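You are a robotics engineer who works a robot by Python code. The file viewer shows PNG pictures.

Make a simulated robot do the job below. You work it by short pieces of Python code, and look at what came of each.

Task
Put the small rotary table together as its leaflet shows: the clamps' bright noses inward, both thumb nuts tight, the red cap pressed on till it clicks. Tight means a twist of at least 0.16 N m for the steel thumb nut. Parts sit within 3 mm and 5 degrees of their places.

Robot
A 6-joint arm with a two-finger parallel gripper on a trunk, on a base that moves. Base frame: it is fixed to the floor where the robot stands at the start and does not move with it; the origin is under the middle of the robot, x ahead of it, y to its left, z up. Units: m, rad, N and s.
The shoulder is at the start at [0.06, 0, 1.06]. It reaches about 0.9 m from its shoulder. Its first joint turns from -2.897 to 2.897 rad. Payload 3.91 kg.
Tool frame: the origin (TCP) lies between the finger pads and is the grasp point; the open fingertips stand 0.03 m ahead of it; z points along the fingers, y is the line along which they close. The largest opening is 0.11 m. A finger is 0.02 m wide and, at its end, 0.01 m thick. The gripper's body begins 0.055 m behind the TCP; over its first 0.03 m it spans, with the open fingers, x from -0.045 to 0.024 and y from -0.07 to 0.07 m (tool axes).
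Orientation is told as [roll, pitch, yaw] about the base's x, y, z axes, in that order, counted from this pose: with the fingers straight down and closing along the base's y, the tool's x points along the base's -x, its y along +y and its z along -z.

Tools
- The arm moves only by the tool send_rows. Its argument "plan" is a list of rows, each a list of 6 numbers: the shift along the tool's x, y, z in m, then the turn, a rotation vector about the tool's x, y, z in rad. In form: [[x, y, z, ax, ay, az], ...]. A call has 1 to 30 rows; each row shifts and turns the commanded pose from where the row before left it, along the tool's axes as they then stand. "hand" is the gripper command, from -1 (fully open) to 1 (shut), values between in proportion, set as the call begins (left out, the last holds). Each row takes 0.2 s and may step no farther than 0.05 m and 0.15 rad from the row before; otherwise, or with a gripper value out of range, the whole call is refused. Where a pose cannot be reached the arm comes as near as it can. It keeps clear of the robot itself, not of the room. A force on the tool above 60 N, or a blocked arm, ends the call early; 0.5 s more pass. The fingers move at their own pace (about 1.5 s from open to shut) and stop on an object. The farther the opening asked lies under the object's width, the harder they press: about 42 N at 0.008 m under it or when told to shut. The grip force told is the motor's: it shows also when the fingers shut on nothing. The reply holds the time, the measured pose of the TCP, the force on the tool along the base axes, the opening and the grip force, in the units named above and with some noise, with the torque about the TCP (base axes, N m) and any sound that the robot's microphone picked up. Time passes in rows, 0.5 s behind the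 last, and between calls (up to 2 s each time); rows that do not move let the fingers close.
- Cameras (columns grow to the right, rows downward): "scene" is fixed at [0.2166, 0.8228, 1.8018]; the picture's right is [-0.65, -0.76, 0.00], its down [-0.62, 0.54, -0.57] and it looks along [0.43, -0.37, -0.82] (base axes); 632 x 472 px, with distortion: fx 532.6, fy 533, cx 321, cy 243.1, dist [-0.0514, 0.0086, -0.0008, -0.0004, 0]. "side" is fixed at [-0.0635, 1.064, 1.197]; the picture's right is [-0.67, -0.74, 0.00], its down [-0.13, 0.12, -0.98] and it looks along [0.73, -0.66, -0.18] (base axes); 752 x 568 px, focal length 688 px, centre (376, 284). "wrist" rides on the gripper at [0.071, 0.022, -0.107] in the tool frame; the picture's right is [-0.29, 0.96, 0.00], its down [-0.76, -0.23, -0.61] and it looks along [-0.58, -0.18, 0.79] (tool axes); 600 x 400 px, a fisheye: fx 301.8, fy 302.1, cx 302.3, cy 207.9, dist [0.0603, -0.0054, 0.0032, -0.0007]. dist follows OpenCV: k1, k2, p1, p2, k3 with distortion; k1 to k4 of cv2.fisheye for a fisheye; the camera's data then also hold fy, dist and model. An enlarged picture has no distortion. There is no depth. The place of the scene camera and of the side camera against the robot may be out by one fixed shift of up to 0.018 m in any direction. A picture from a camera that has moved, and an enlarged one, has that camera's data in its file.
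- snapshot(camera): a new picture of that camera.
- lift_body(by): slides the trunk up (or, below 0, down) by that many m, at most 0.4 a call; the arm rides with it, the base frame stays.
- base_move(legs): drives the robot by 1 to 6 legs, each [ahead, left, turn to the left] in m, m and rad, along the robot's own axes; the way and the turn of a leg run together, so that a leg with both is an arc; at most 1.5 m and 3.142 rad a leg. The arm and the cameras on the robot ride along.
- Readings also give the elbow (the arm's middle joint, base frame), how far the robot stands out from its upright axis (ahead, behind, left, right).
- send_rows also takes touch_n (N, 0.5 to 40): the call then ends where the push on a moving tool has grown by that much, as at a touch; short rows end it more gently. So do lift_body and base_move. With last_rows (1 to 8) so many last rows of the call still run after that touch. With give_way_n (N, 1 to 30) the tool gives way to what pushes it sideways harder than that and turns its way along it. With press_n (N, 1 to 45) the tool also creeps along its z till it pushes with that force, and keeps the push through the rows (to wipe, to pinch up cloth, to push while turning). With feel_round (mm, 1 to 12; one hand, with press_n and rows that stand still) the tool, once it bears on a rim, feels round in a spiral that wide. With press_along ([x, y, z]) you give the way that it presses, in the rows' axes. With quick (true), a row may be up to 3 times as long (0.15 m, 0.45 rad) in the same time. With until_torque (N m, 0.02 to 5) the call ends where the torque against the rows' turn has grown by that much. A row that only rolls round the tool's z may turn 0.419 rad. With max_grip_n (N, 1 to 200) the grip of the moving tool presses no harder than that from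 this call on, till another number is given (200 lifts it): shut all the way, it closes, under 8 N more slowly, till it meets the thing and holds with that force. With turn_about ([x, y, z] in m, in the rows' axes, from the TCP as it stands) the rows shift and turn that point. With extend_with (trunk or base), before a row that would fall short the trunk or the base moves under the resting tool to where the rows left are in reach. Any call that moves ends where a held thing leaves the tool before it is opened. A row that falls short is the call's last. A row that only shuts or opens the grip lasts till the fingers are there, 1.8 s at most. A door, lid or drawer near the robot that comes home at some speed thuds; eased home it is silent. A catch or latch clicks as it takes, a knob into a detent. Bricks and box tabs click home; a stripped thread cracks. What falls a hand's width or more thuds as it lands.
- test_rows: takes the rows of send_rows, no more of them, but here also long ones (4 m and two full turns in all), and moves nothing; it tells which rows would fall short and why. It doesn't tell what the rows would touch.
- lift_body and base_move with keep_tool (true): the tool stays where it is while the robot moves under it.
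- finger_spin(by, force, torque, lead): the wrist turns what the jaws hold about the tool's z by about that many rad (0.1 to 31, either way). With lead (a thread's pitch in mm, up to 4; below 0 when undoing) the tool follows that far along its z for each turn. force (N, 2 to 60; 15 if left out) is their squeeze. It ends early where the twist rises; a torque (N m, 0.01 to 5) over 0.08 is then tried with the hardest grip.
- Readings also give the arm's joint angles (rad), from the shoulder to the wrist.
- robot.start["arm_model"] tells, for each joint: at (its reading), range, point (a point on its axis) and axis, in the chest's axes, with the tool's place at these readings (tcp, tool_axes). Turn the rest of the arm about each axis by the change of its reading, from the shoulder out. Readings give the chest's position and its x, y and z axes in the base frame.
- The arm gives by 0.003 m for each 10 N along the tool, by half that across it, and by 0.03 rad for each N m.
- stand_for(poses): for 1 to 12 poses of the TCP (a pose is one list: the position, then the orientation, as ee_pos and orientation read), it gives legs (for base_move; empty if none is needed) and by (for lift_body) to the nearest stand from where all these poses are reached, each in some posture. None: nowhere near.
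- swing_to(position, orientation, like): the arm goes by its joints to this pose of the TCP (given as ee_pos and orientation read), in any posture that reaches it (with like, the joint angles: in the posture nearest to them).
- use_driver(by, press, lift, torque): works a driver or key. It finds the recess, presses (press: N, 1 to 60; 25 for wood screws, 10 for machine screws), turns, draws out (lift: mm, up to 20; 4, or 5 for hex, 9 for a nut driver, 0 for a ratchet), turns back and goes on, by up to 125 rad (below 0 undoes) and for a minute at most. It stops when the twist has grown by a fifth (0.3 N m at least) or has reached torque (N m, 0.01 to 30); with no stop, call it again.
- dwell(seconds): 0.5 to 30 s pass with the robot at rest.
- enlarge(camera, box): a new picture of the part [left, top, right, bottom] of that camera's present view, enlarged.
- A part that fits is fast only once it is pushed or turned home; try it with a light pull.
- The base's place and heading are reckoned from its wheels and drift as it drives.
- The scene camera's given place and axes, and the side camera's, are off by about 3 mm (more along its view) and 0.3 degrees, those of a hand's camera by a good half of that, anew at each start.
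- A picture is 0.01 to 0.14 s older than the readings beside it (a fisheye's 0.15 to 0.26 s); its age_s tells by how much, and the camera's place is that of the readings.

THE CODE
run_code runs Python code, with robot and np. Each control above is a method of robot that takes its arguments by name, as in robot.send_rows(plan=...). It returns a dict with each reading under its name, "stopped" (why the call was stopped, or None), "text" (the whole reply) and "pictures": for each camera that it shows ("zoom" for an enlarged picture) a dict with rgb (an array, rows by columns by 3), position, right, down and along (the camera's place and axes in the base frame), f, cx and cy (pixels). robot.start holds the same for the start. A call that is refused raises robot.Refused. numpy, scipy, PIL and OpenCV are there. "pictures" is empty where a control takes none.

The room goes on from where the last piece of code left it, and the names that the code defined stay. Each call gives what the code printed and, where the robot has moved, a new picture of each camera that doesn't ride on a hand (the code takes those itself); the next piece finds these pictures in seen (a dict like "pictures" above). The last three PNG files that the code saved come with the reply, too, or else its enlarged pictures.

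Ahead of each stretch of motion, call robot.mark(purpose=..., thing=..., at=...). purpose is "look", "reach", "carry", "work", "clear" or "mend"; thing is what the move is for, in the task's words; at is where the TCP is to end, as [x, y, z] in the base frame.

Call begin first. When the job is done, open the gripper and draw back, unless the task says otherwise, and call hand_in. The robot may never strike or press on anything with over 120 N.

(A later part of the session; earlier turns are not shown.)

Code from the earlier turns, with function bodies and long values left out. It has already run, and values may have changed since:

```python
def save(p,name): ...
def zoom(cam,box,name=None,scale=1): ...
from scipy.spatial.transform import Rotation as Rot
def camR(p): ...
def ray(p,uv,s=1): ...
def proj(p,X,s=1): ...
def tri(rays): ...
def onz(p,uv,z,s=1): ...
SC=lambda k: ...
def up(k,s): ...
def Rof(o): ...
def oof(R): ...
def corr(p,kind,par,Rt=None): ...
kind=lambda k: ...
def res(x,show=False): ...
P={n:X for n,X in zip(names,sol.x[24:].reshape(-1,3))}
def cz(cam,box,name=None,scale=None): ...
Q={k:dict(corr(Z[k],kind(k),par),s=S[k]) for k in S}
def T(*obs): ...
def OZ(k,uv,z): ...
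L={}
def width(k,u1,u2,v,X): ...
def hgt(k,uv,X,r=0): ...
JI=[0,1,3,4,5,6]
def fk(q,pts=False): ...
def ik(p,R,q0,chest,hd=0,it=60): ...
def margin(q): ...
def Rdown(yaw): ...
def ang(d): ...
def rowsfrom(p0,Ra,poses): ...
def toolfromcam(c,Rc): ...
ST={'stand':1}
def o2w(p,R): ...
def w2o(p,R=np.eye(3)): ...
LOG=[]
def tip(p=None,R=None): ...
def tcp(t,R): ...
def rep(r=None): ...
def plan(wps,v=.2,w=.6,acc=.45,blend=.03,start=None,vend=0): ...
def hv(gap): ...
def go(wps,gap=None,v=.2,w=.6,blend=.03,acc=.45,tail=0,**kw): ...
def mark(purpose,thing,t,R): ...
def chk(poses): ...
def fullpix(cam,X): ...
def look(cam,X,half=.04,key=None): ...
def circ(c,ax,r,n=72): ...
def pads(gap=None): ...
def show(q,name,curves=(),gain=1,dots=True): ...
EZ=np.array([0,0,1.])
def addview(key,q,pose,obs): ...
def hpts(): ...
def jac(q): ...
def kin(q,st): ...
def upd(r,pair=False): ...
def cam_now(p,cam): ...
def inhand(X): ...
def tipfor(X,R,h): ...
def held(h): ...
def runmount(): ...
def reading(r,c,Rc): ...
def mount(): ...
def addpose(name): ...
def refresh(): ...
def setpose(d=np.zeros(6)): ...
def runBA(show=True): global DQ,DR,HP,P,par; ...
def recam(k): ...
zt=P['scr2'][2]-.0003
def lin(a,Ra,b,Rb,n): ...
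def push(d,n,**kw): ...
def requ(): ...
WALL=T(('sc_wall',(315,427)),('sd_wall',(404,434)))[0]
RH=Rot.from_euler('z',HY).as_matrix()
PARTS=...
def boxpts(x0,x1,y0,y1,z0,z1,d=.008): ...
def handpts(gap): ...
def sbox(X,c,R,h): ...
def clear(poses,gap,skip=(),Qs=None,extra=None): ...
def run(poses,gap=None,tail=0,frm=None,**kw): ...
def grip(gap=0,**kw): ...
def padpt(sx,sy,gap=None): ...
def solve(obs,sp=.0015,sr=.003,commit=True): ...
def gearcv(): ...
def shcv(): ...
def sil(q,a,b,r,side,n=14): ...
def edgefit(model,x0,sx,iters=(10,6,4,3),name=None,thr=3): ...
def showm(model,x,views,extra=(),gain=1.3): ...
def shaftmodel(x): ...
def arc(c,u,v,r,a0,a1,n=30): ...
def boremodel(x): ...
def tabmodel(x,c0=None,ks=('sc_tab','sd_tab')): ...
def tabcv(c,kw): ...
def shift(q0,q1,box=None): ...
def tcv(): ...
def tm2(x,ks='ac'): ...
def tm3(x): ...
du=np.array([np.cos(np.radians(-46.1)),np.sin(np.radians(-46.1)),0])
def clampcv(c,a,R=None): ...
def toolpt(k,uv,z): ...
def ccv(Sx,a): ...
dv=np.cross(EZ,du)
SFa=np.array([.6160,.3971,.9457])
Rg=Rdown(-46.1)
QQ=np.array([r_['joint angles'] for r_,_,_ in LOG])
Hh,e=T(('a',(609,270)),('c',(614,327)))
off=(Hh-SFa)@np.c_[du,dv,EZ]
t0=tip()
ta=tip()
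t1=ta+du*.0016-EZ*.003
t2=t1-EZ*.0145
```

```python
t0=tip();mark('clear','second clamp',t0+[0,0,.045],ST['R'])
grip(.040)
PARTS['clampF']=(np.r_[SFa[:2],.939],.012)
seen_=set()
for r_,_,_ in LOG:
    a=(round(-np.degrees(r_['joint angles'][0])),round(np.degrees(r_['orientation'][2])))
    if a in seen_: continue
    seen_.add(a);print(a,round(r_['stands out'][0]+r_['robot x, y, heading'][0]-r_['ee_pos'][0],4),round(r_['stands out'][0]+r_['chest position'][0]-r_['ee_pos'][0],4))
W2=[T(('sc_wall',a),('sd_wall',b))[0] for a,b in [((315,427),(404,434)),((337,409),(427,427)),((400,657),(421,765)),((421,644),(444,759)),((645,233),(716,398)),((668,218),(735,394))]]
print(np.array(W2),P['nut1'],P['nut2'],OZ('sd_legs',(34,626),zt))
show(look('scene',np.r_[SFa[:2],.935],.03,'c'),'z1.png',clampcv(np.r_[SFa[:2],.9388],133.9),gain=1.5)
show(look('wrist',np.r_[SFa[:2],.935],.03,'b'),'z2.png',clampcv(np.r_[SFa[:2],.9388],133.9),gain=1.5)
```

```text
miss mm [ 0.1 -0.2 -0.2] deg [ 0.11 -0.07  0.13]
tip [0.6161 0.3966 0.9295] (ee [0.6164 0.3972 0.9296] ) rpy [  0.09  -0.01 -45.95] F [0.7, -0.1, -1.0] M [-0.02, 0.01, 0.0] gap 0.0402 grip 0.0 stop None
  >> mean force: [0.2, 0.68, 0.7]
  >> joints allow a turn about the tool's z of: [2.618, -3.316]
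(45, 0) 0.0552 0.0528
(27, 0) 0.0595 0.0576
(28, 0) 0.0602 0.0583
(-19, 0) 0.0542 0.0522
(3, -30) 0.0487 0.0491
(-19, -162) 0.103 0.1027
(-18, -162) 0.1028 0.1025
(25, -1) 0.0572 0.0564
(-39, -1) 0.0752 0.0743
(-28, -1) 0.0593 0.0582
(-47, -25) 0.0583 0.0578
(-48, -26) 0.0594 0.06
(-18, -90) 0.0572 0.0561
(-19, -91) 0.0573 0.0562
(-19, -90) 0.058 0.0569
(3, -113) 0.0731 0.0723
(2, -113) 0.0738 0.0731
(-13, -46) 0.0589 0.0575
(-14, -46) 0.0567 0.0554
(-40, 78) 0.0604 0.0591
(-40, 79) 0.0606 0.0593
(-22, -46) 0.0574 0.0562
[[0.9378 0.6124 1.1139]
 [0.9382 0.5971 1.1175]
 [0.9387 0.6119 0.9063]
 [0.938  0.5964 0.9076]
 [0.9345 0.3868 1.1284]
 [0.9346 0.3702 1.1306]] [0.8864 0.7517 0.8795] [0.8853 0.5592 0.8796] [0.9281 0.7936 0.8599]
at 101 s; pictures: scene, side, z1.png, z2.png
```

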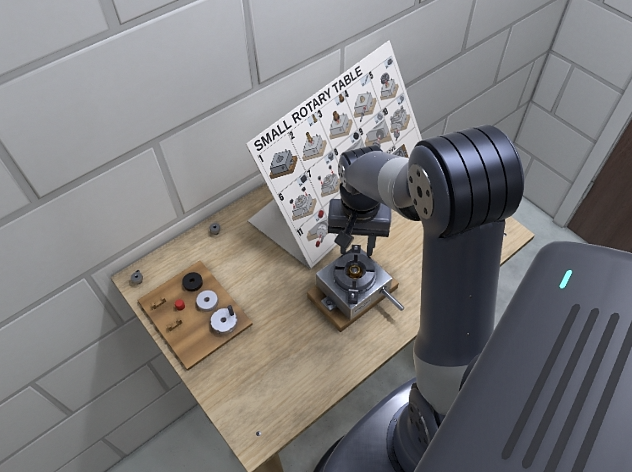

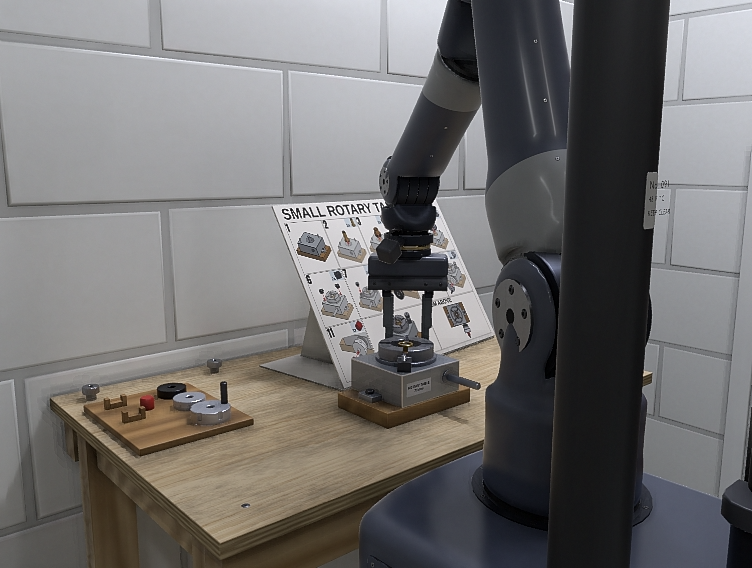

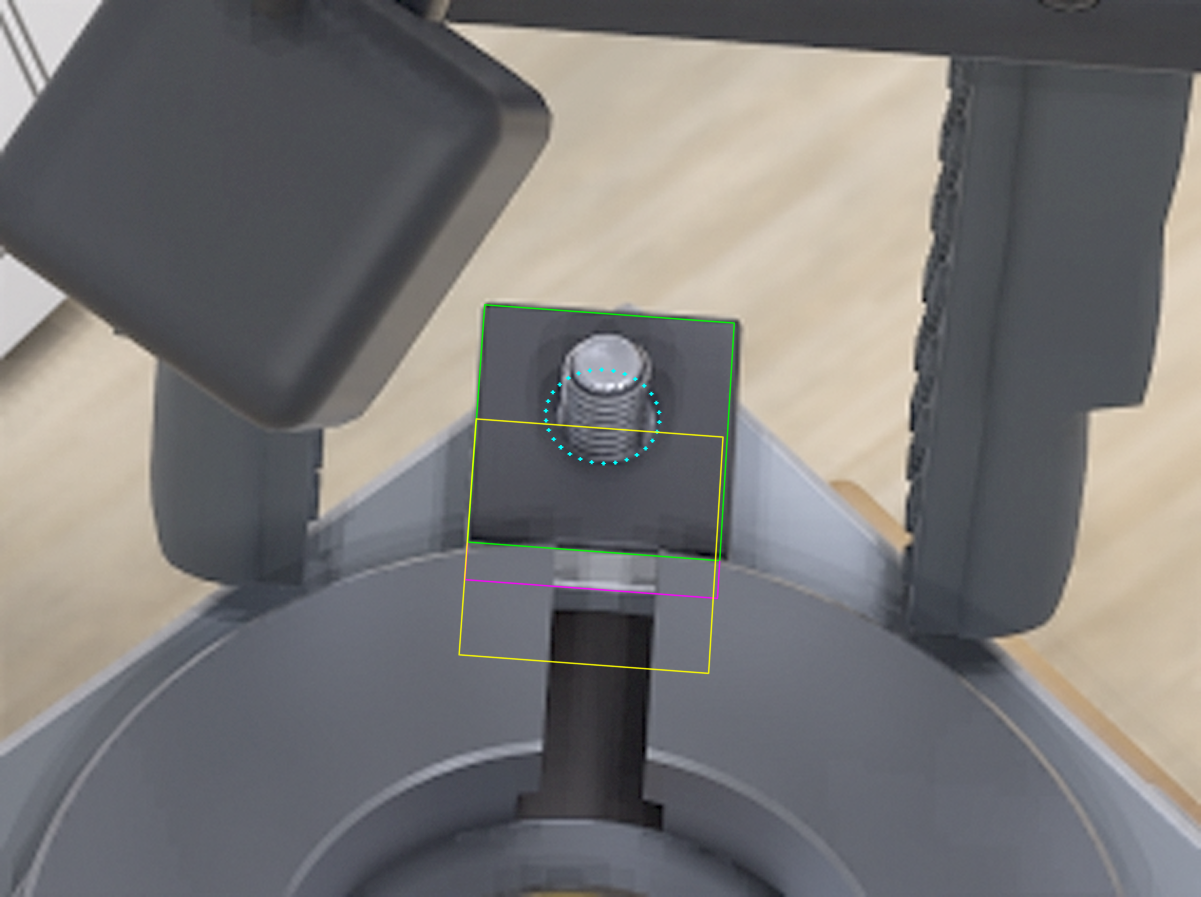

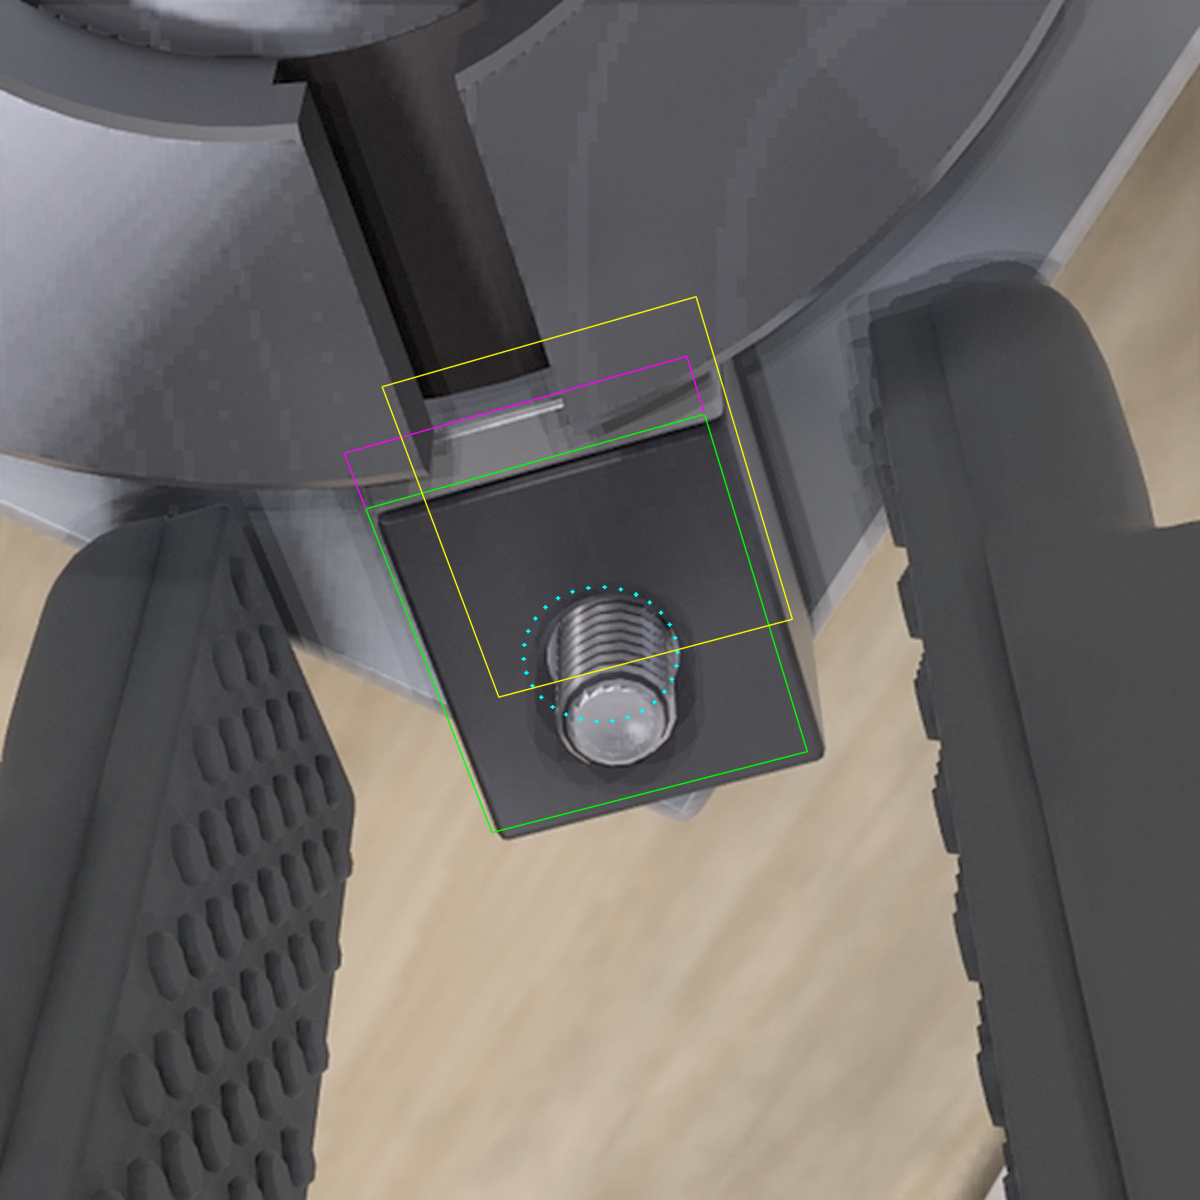

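```python
def clear(poses,gap,skip=(),Qs=None,extra=None,lim=.04):
    Qs=chk(poses) if Qs is None else Qs;H=handpts(gap);best={}
    if extra is not None: H=np.vstack([H,extra])
    ex=L['tr']-L['tl'];W_=np.linalg.norm(ex);ex/=W_;ey=L['bl']-L['tl'];ey-=ex*(ey@ex);H_=np.linalg.norm(ey);ey/=H_;RL=np.c_[ex,ey,np.cross(ex,ey)]
    ch,hd=CH();Rz=Rot.from_euler('z',hd).as_matrix()
    for i,((p,R),q) in enumerate(zip(poses,Qs)):
        _,_,ax,pp=fk(q[:7],True);ax=ax@Rz.T;el=o2w(ch+Rz@pp[2],np.eye(3))[0];wc=p-.205*R[:,2];f=wc-el
        X=np.vstack([p+H@R.T]+[circ(wc+s*ax[4],ax[4],.0435,32) for s in(-.046,0,.046)]+[circ(el+u*f,f,.044,12) for u in np.linspace(0,.92,10)])
        D={'leaflet':sbox(X,L['tl']+ex*W_/2+ey*H_/2,RL,[W_/2,H_/2,.004]),'wall':WALL[0]+.0185*(X[:,1]-WALL[1])-X[:,0],'bench':sbox(X,np.array([.677,.418,zt-.04]),RH,[.249,.382,.04]),
           'housing':sbox(X,np.r_[P['post'][:2],.893],RH,[.0505,.0525,.0317]),'board':sbox(X,np.r_[P['post'][:2],zt],RH,[.051,.0765,.0215]),'tray':sbox(X,np.r_[(P['tray_n']+P['tray_f'])[:2]/2,zt],RH,[.0935,.0735,P['tray_n'][2]-zt])}
        for n,(c,rr) in PARTS.items():
            d=np.c_[np.linalg.norm(X[:,:2]-c[:2],axis=1)-rr,X[:,2]-c[2]];D[n]=np.linalg.norm(np.maximum(d,0),axis=1)+np.minimum(d.max(1),0)
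        for n,d in D.items():
            if n not in skip and d.min()<best.get(n,(9,))[0]: best[n]=(d.min(),i)
    print({n:(round(float(v)*1e3,1),i) for n,(v,i) in sorted(best.items(),key=lambda a:a[1][0]) if v<lim})
def CH(): return np.array(ST['r']['chest position']),ST['r']['robot x, y, heading'][2]
def Rt(yaw,lean): return Rof([0,-np.radians(lean),np.radians(yaw)])
Rg=Rt(-1,2.5);tg=P['nut2']+[0,0,-.008];t0=tip()
ps=plan([(t0+[0,0,.05],Rdown(-44)),([.67,.55,.99],Rt(-15,1)),([.84,.575,.945],Rg),(tg+[-.012,0,.04],Rg),(tg+[-.005,0,.008],Rg)],blend=.025,acc=.3)
clear(ps,.04);clear([(tcp(tg,Rg),Rg)],.04)
Rn=Rt(-1,3.5);clear([(tcp(P['nut1']+[0,0,-.008],Rn),Rn)],.04)
```

```text
rows 16 ik err 0.0 margin 0.81 max dq 0.15 q end [-0.03  1.07  0.    0.87 -0.    1.16  0.05]
{'flange': (7.3, 0), 'clampF': (7.8, 0), 'nut2': (8.4, 15), 'housing': (10.0, 0), 'table': (10.3, 0), 'wall': (15.2, 15), 'stud_f': (16.9, 0), 'bench': (19.2, 15), 'leaflet': (27.8, 9)}
rows 1 ik err 0.0 margin 0.81 max dq 0 q end [-0.03  1.09  0.    0.84 -0.    1.16  0.05]
{'nut2': (8.6, 0), 'wall': (10.2, 0), 'bench': (11.2, 0), 'leaflet': (30.2, 0)}
rows 1 ik err 0.0 margin 0.6 max dq 0 q end [-0.34  1.2   0.    0.63 -0.02  1.25  0.36]
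{'nut1': (8.6, 0), 'bench': (11.0, 0), 'wall': (11.4, 0), 'tray': (33.9, 0)}
at 101 s; pictures: none, as the robot has not moved
```

```python
ST['loc']=np.zeros(6)
mark('reach','first thumb nut',tg,Rg)
run(ps,tail=3);print(tg,'wall clear',WALL[0]+.0185*(.56-WALL[1])-(ST['r']['stands out'][0]+.206-.0025))
def nutcv(c,ax=EZ): return [circ(c,ax,.0113),circ(c,ax,.003,30),circ(c-np.array(ax)*.0099,ax,.0113),circ(c-np.array(ax)*.0197,ax,.0069,40)]
show(look('wrist',P['nut2'],.035,'b'),'z1.png',nutcv(P['nut2'])+pads(),gain=1.3)
show(look('side',P['nut2'],.035,'a'),'z2.png',nutcv(P['nut2'])+pads(),gain=1.3)
```

```text
miss mm [ 0.8 -1.1  0.2] deg [ 0.01 -0.01 -0.07]
tip [0.8811 0.5581 0.8797] (ee [0.8813 0.5579 0.8801] ) rpy [ 0.01 -2.51 -1.04] F [0.0, -0.1, -0.9] M [0.01, -0.05, -0.02] gap 0.0402 grip 0.0 stop None
  >> mean force: [0.05, 0.24, 0.08]
  >> joints allow a turn about the tool's z of: [2.967, -2.967]
[0.8853 0.5592 0.8716] wall clear 0.012346968574047934
at 105 s; pictures: scene, side, z1.png, z2.png
```

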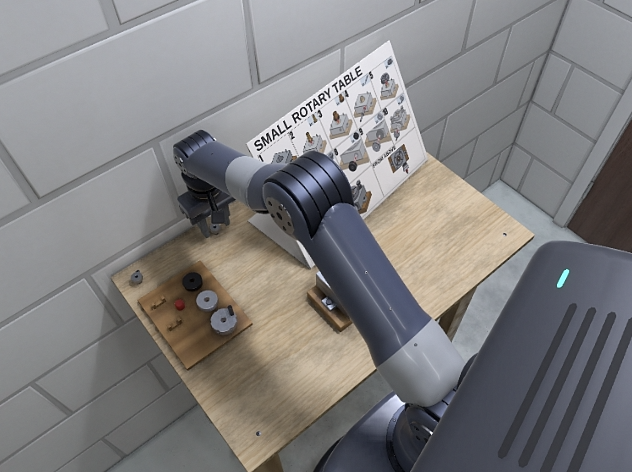

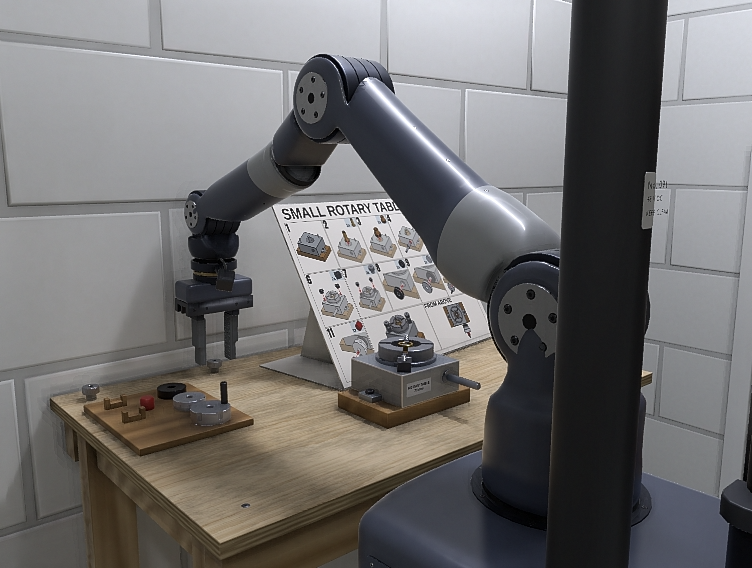

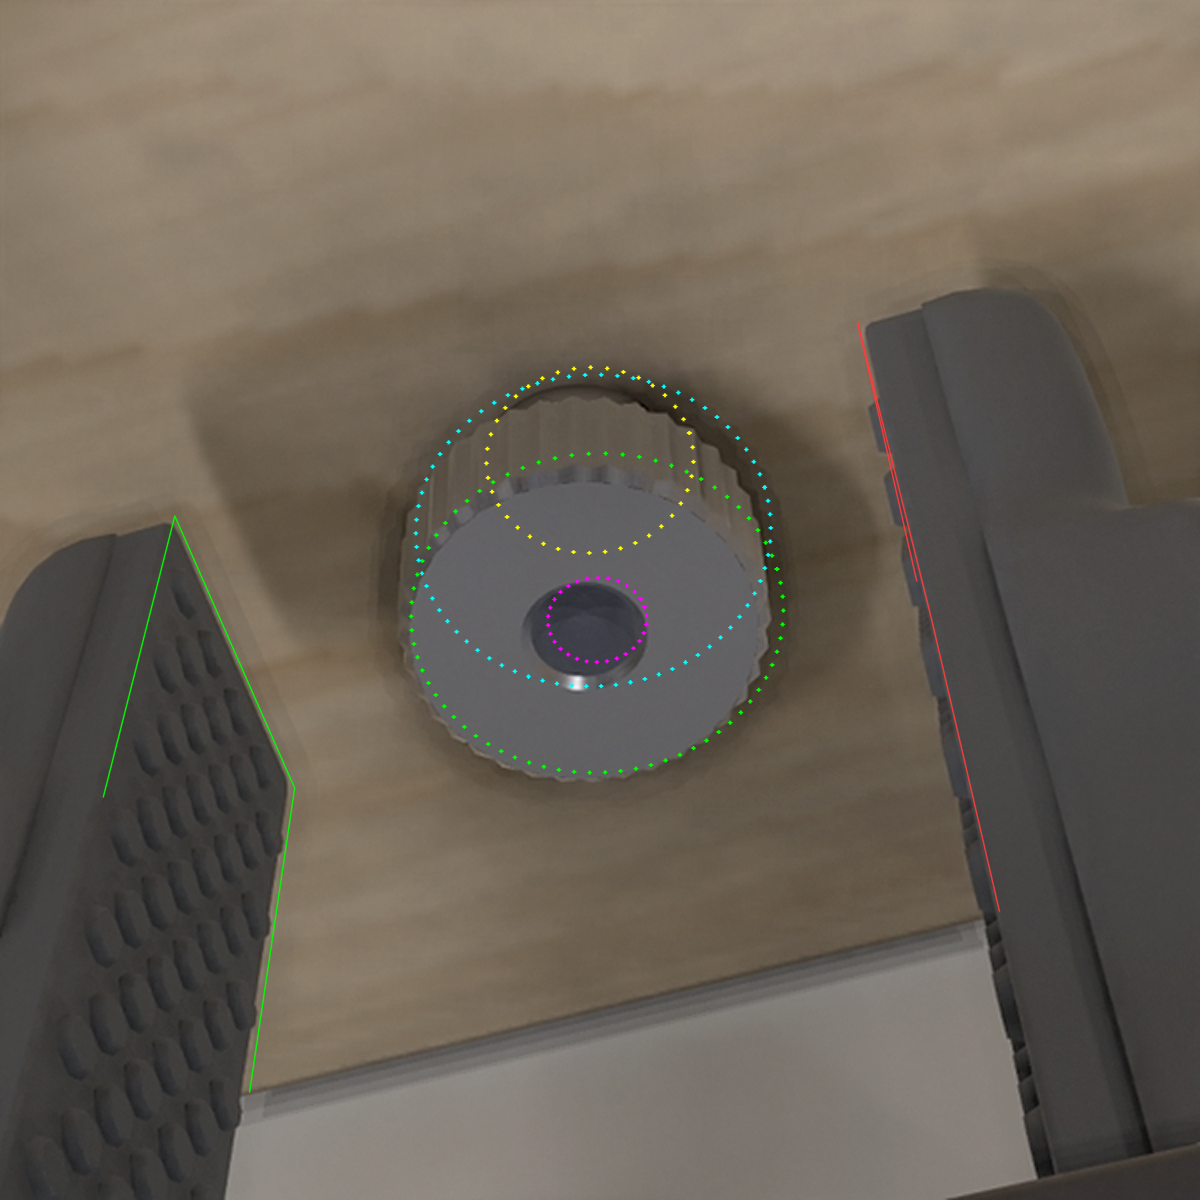

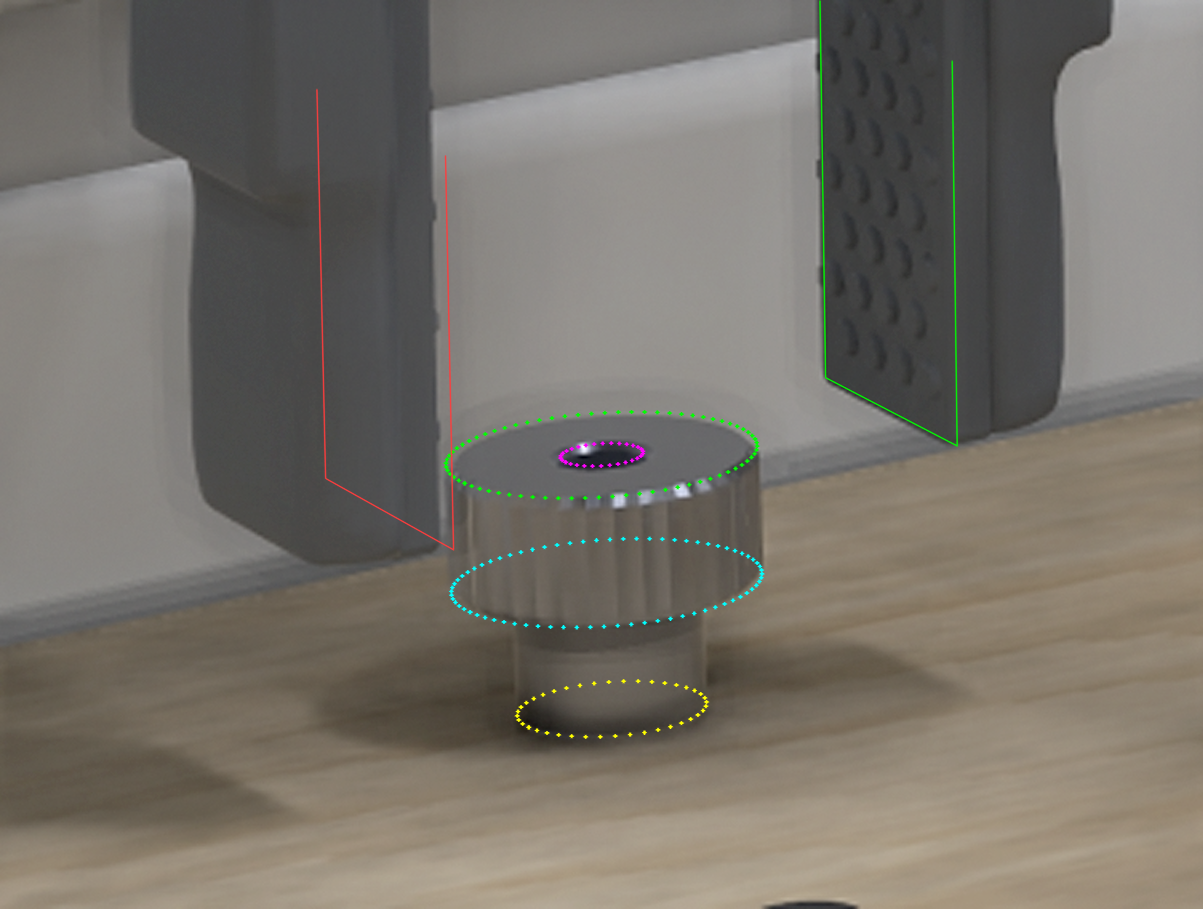

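```python
import inspect
solve([('b','W',P['nut2'],(585,633)),('a','H',padpt(1,-1),(953,447),3),('a','H',padpt(-1,-1),(822,380),3)])
rep()
print(tg, tg-tip(), inhand(P['nut2']))
b=look('wrist',P['nut2'],.04,'b');show(b,'z1.png',nutcv(P['nut2'])+pads())
a=look('side',P['nut2'],.04,'a');show(a,'z2.png',nutcv(P['nut2'])+pads())
s=look('scene',P['nut2'],.04,'s');show(s,'z3.png',nutcv(P['nut2'])+pads())
```

```text
d mm/mrad [-0.8  0.9  0.2  0.2  0.1 -0.2] res [ 0.7  0.1 -0.7  0.1 -0.5 -0.1] sd [0.2 0.2 0.2 3.  3.  3. ]
tip [0.8802 0.559  0.8799] rpy [ 0.02 -2.5  -1.05] loc [-0.8  0.9  0.2  0.1  0.2  0.3]
tip [0.8802 0.559  0.8799] (ee [0.8813 0.5579 0.8801] ) rpy [ 0.02 -2.5  -1.05] F [0.0, -0.1, -0.9] M [0.01, -0.05, -0.02] gap 0.0402 grip 0.0 stop None
  >> mean force: [0.05, 0.24, 0.08]
  >> joints allow a turn about the tool's z of: [2.967, -2.967]
[0.8853 0.5592 0.8716] [ 0.0051  0.0002 -0.0084] [-0.005   0.0003  0.0306]
at 105 s; pictures: z1.png, z2.png, z3.png
```

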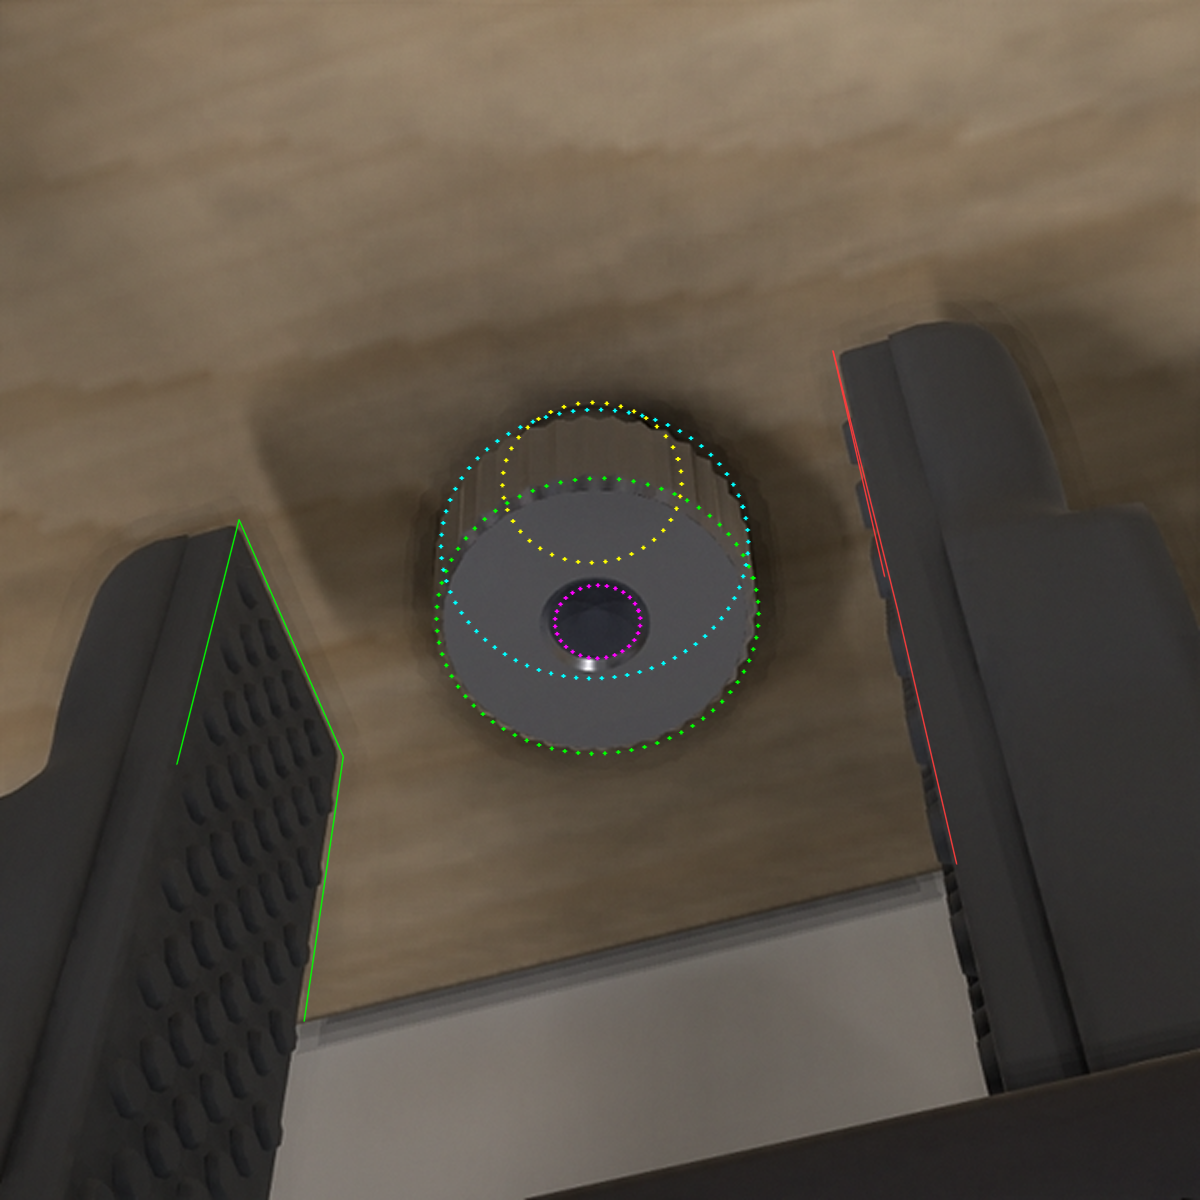

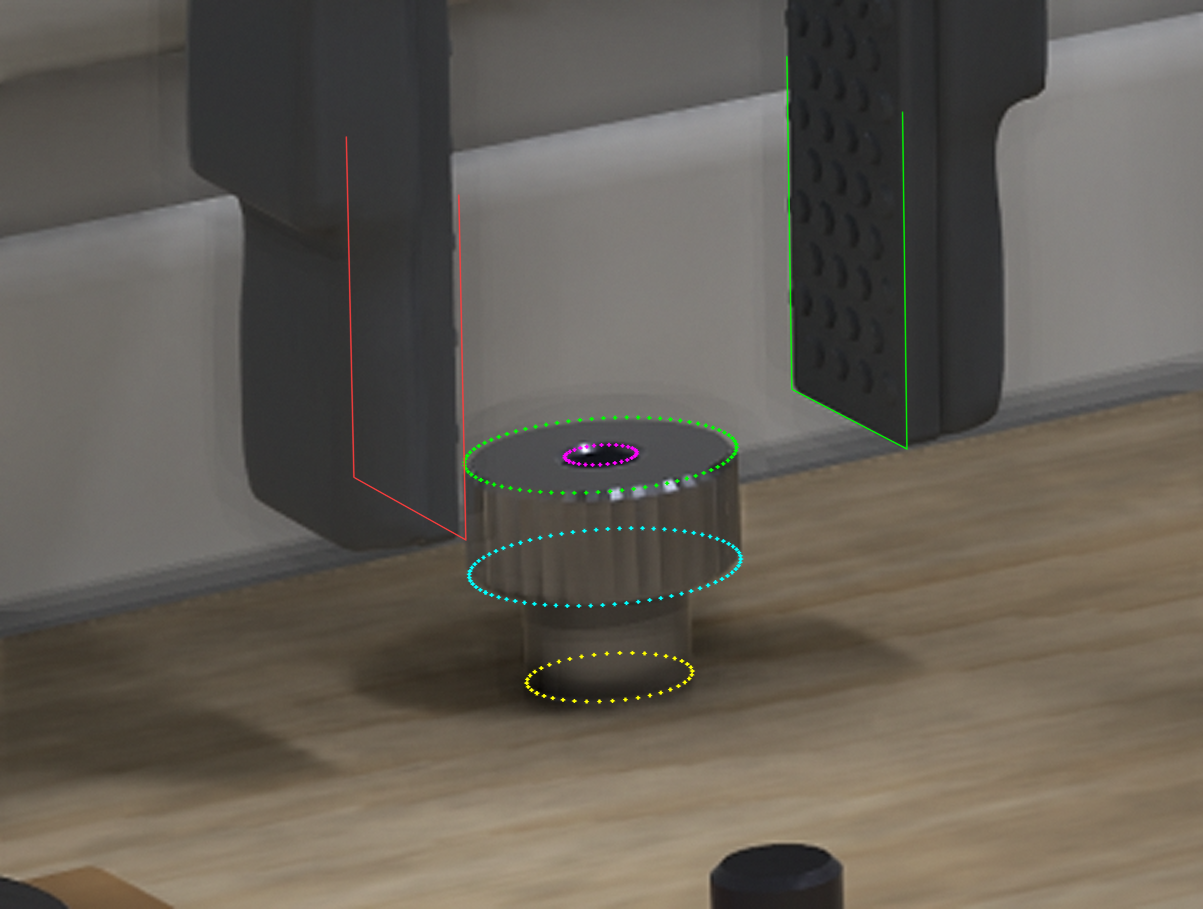

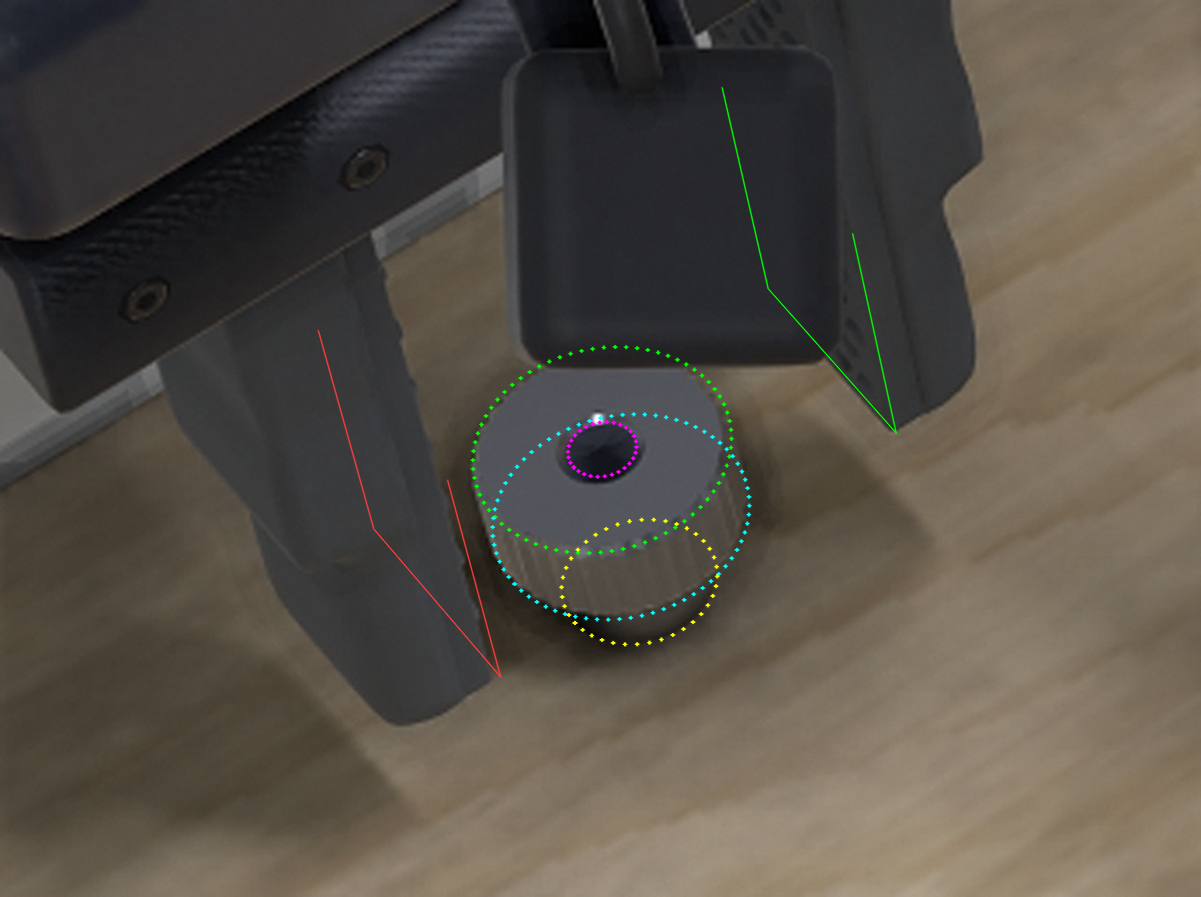

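```python
t1=tip()+(tg-tip())*np.array([.9,.8,.95])
ps=plan([(t1,Rg)],v=.03,acc=.1)
clear(ps,.034,skip=('nut2',))
run(ps,gap=.032,tail=3)
b=look('wrist',P['nut2'],.04,'b');show(b,'z1.png',nutcv(P['nut2'])+pads())
a=look('side',P['nut2'],.04,'a');show(a,'z2.png',nutcv(P['nut2'])+pads())
print(inhand(P['nut2']))
```

```text
rows 4 ik err 0.0 margin 0.82 max dq 0.01 q end [-0.03  1.08  0.    0.86 -0.    1.16  0.05]
{'wall': (10.7, 3), 'bench': (11.7, 3), 'leaflet': (28.5, 0)}
miss mm [-0.2  0.1  1.2] deg [-0.33 -0.34 -0.11]
tip [0.8847 0.5591 0.8728] (ee [0.8857 0.559  0.8732] ) rpy [-0.11 -2.62 -1.03] F [-0.2, -0.2, 0.5] M [0.02, 0.02, 0.0] gap 0.032 grip 0.1 stop None
  >> mean force: [-0.1, 0.11, -0.17]
  >> joints allow a turn about the tool's z of: [2.967, -2.967]
[-0.0009  0.0001  0.0233]
at 107 s; pictures: scene, side, z1.png, z2.png
```

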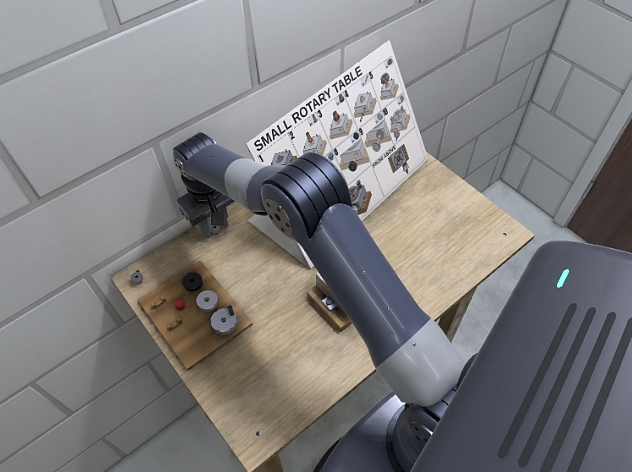

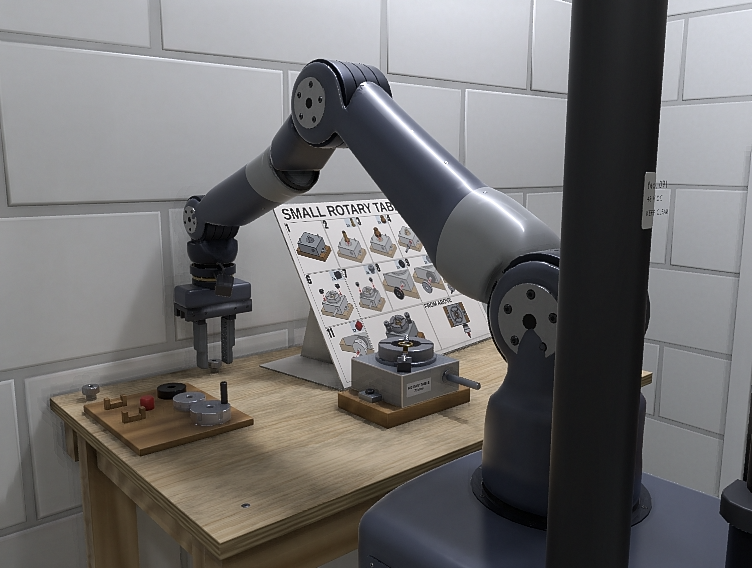

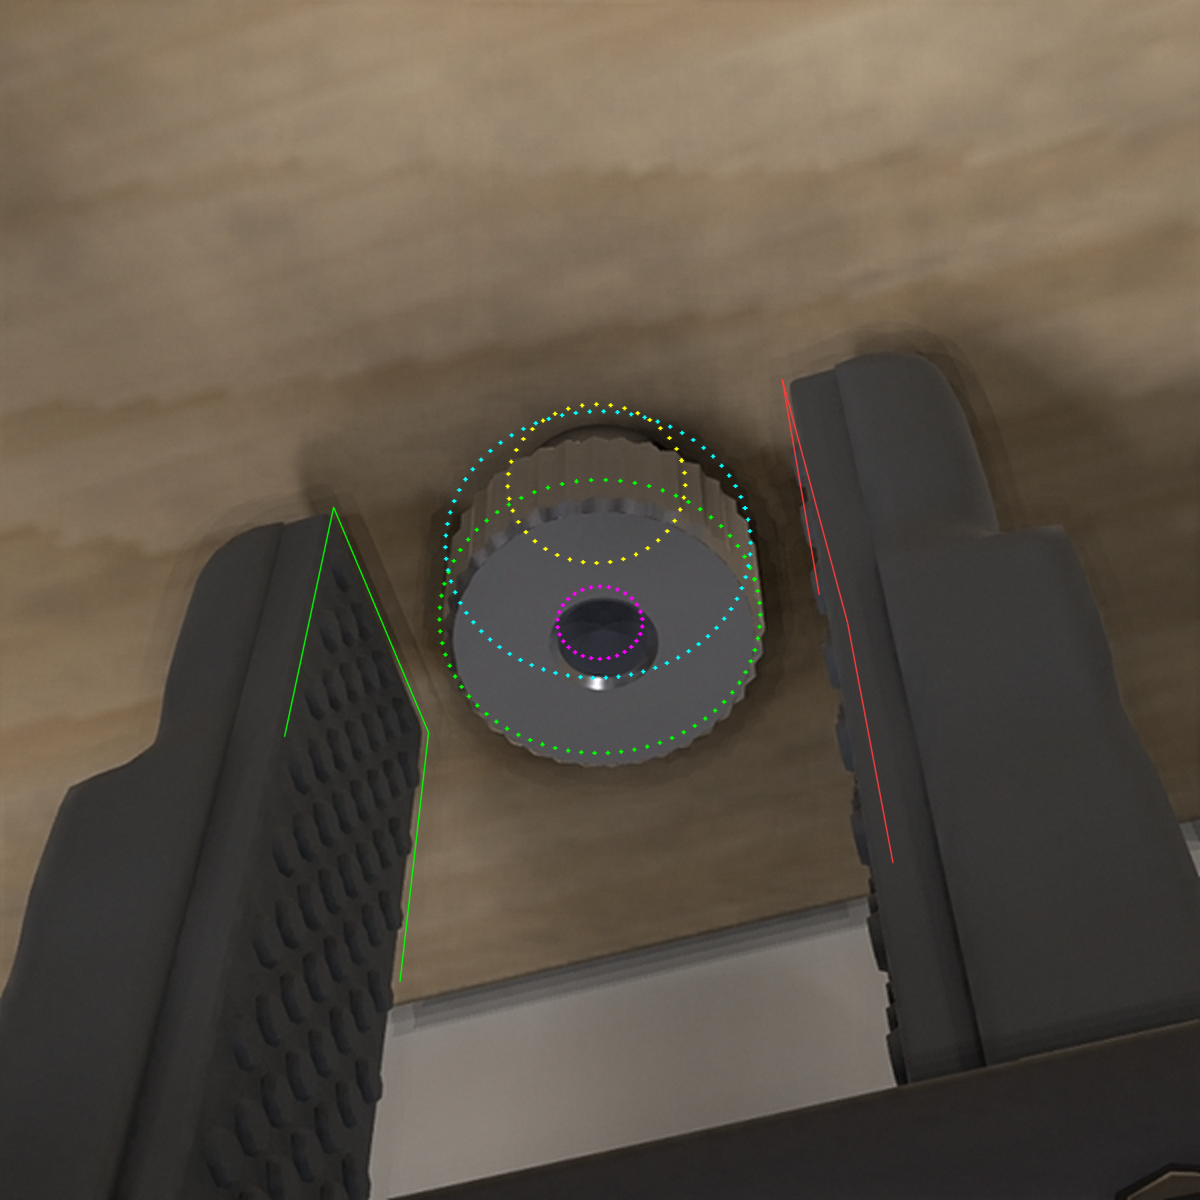

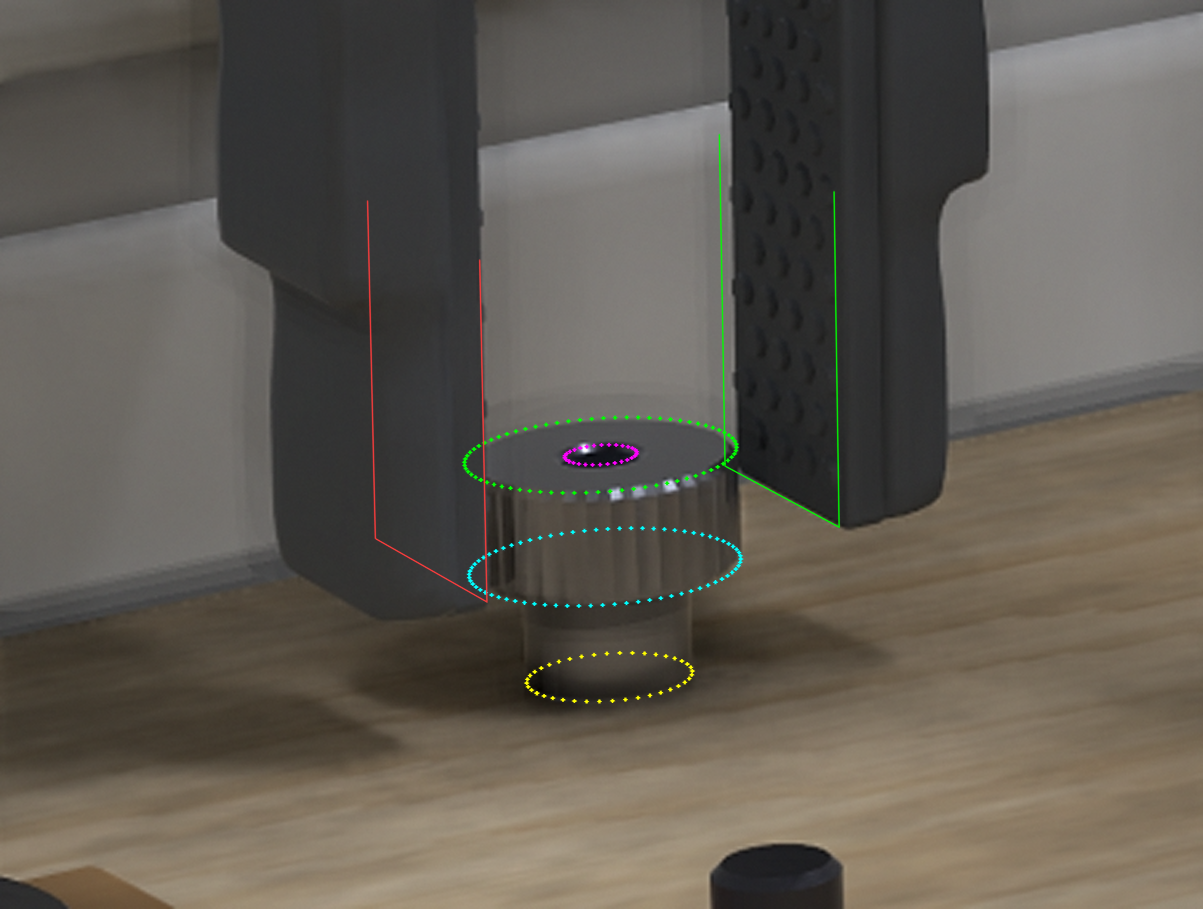

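```python
solve([('b','W',P['nut2'],(604,643)),('a','H',padpt(1,-1),(846,527),3),('a','H',padpt(-1,-1),(735,468),4)])
print(inhand(P['nut2']), inhand(P['nut2']-EZ*.004), inhand(P['nut2']-EZ*.02))
s=look('scene',P['nut2'],.04,'s');show(s,'z3.png',nutcv(P['nut2'])+pads())
show(Q['b'],'z1.png',nutcv(P['nut2'])+pads());show(Q['a'],'z2.png',nutcv(P['nut2'])+pads())
```

```text
d mm/mrad [-1.9  0.3  0.4 -0.1  0.3 -0.1] res [ 0.  -0.1  0.2  0.3 -0.4 -0.2] sd [0.3 0.2 0.3 3.  3.  3. ]
tip [0.8828 0.5594 0.8731] rpy [-0.12 -2.61 -1.04] loc [-2.5  0.9  0.1  3.7  4.2  1.2]
[-0.0028 -0.0002  0.0237] [-0.0026 -0.0002  0.0277] [-0.0019 -0.0001  0.0437]
at 107 s; pictures: z3.png, z1.png, z2.png
```

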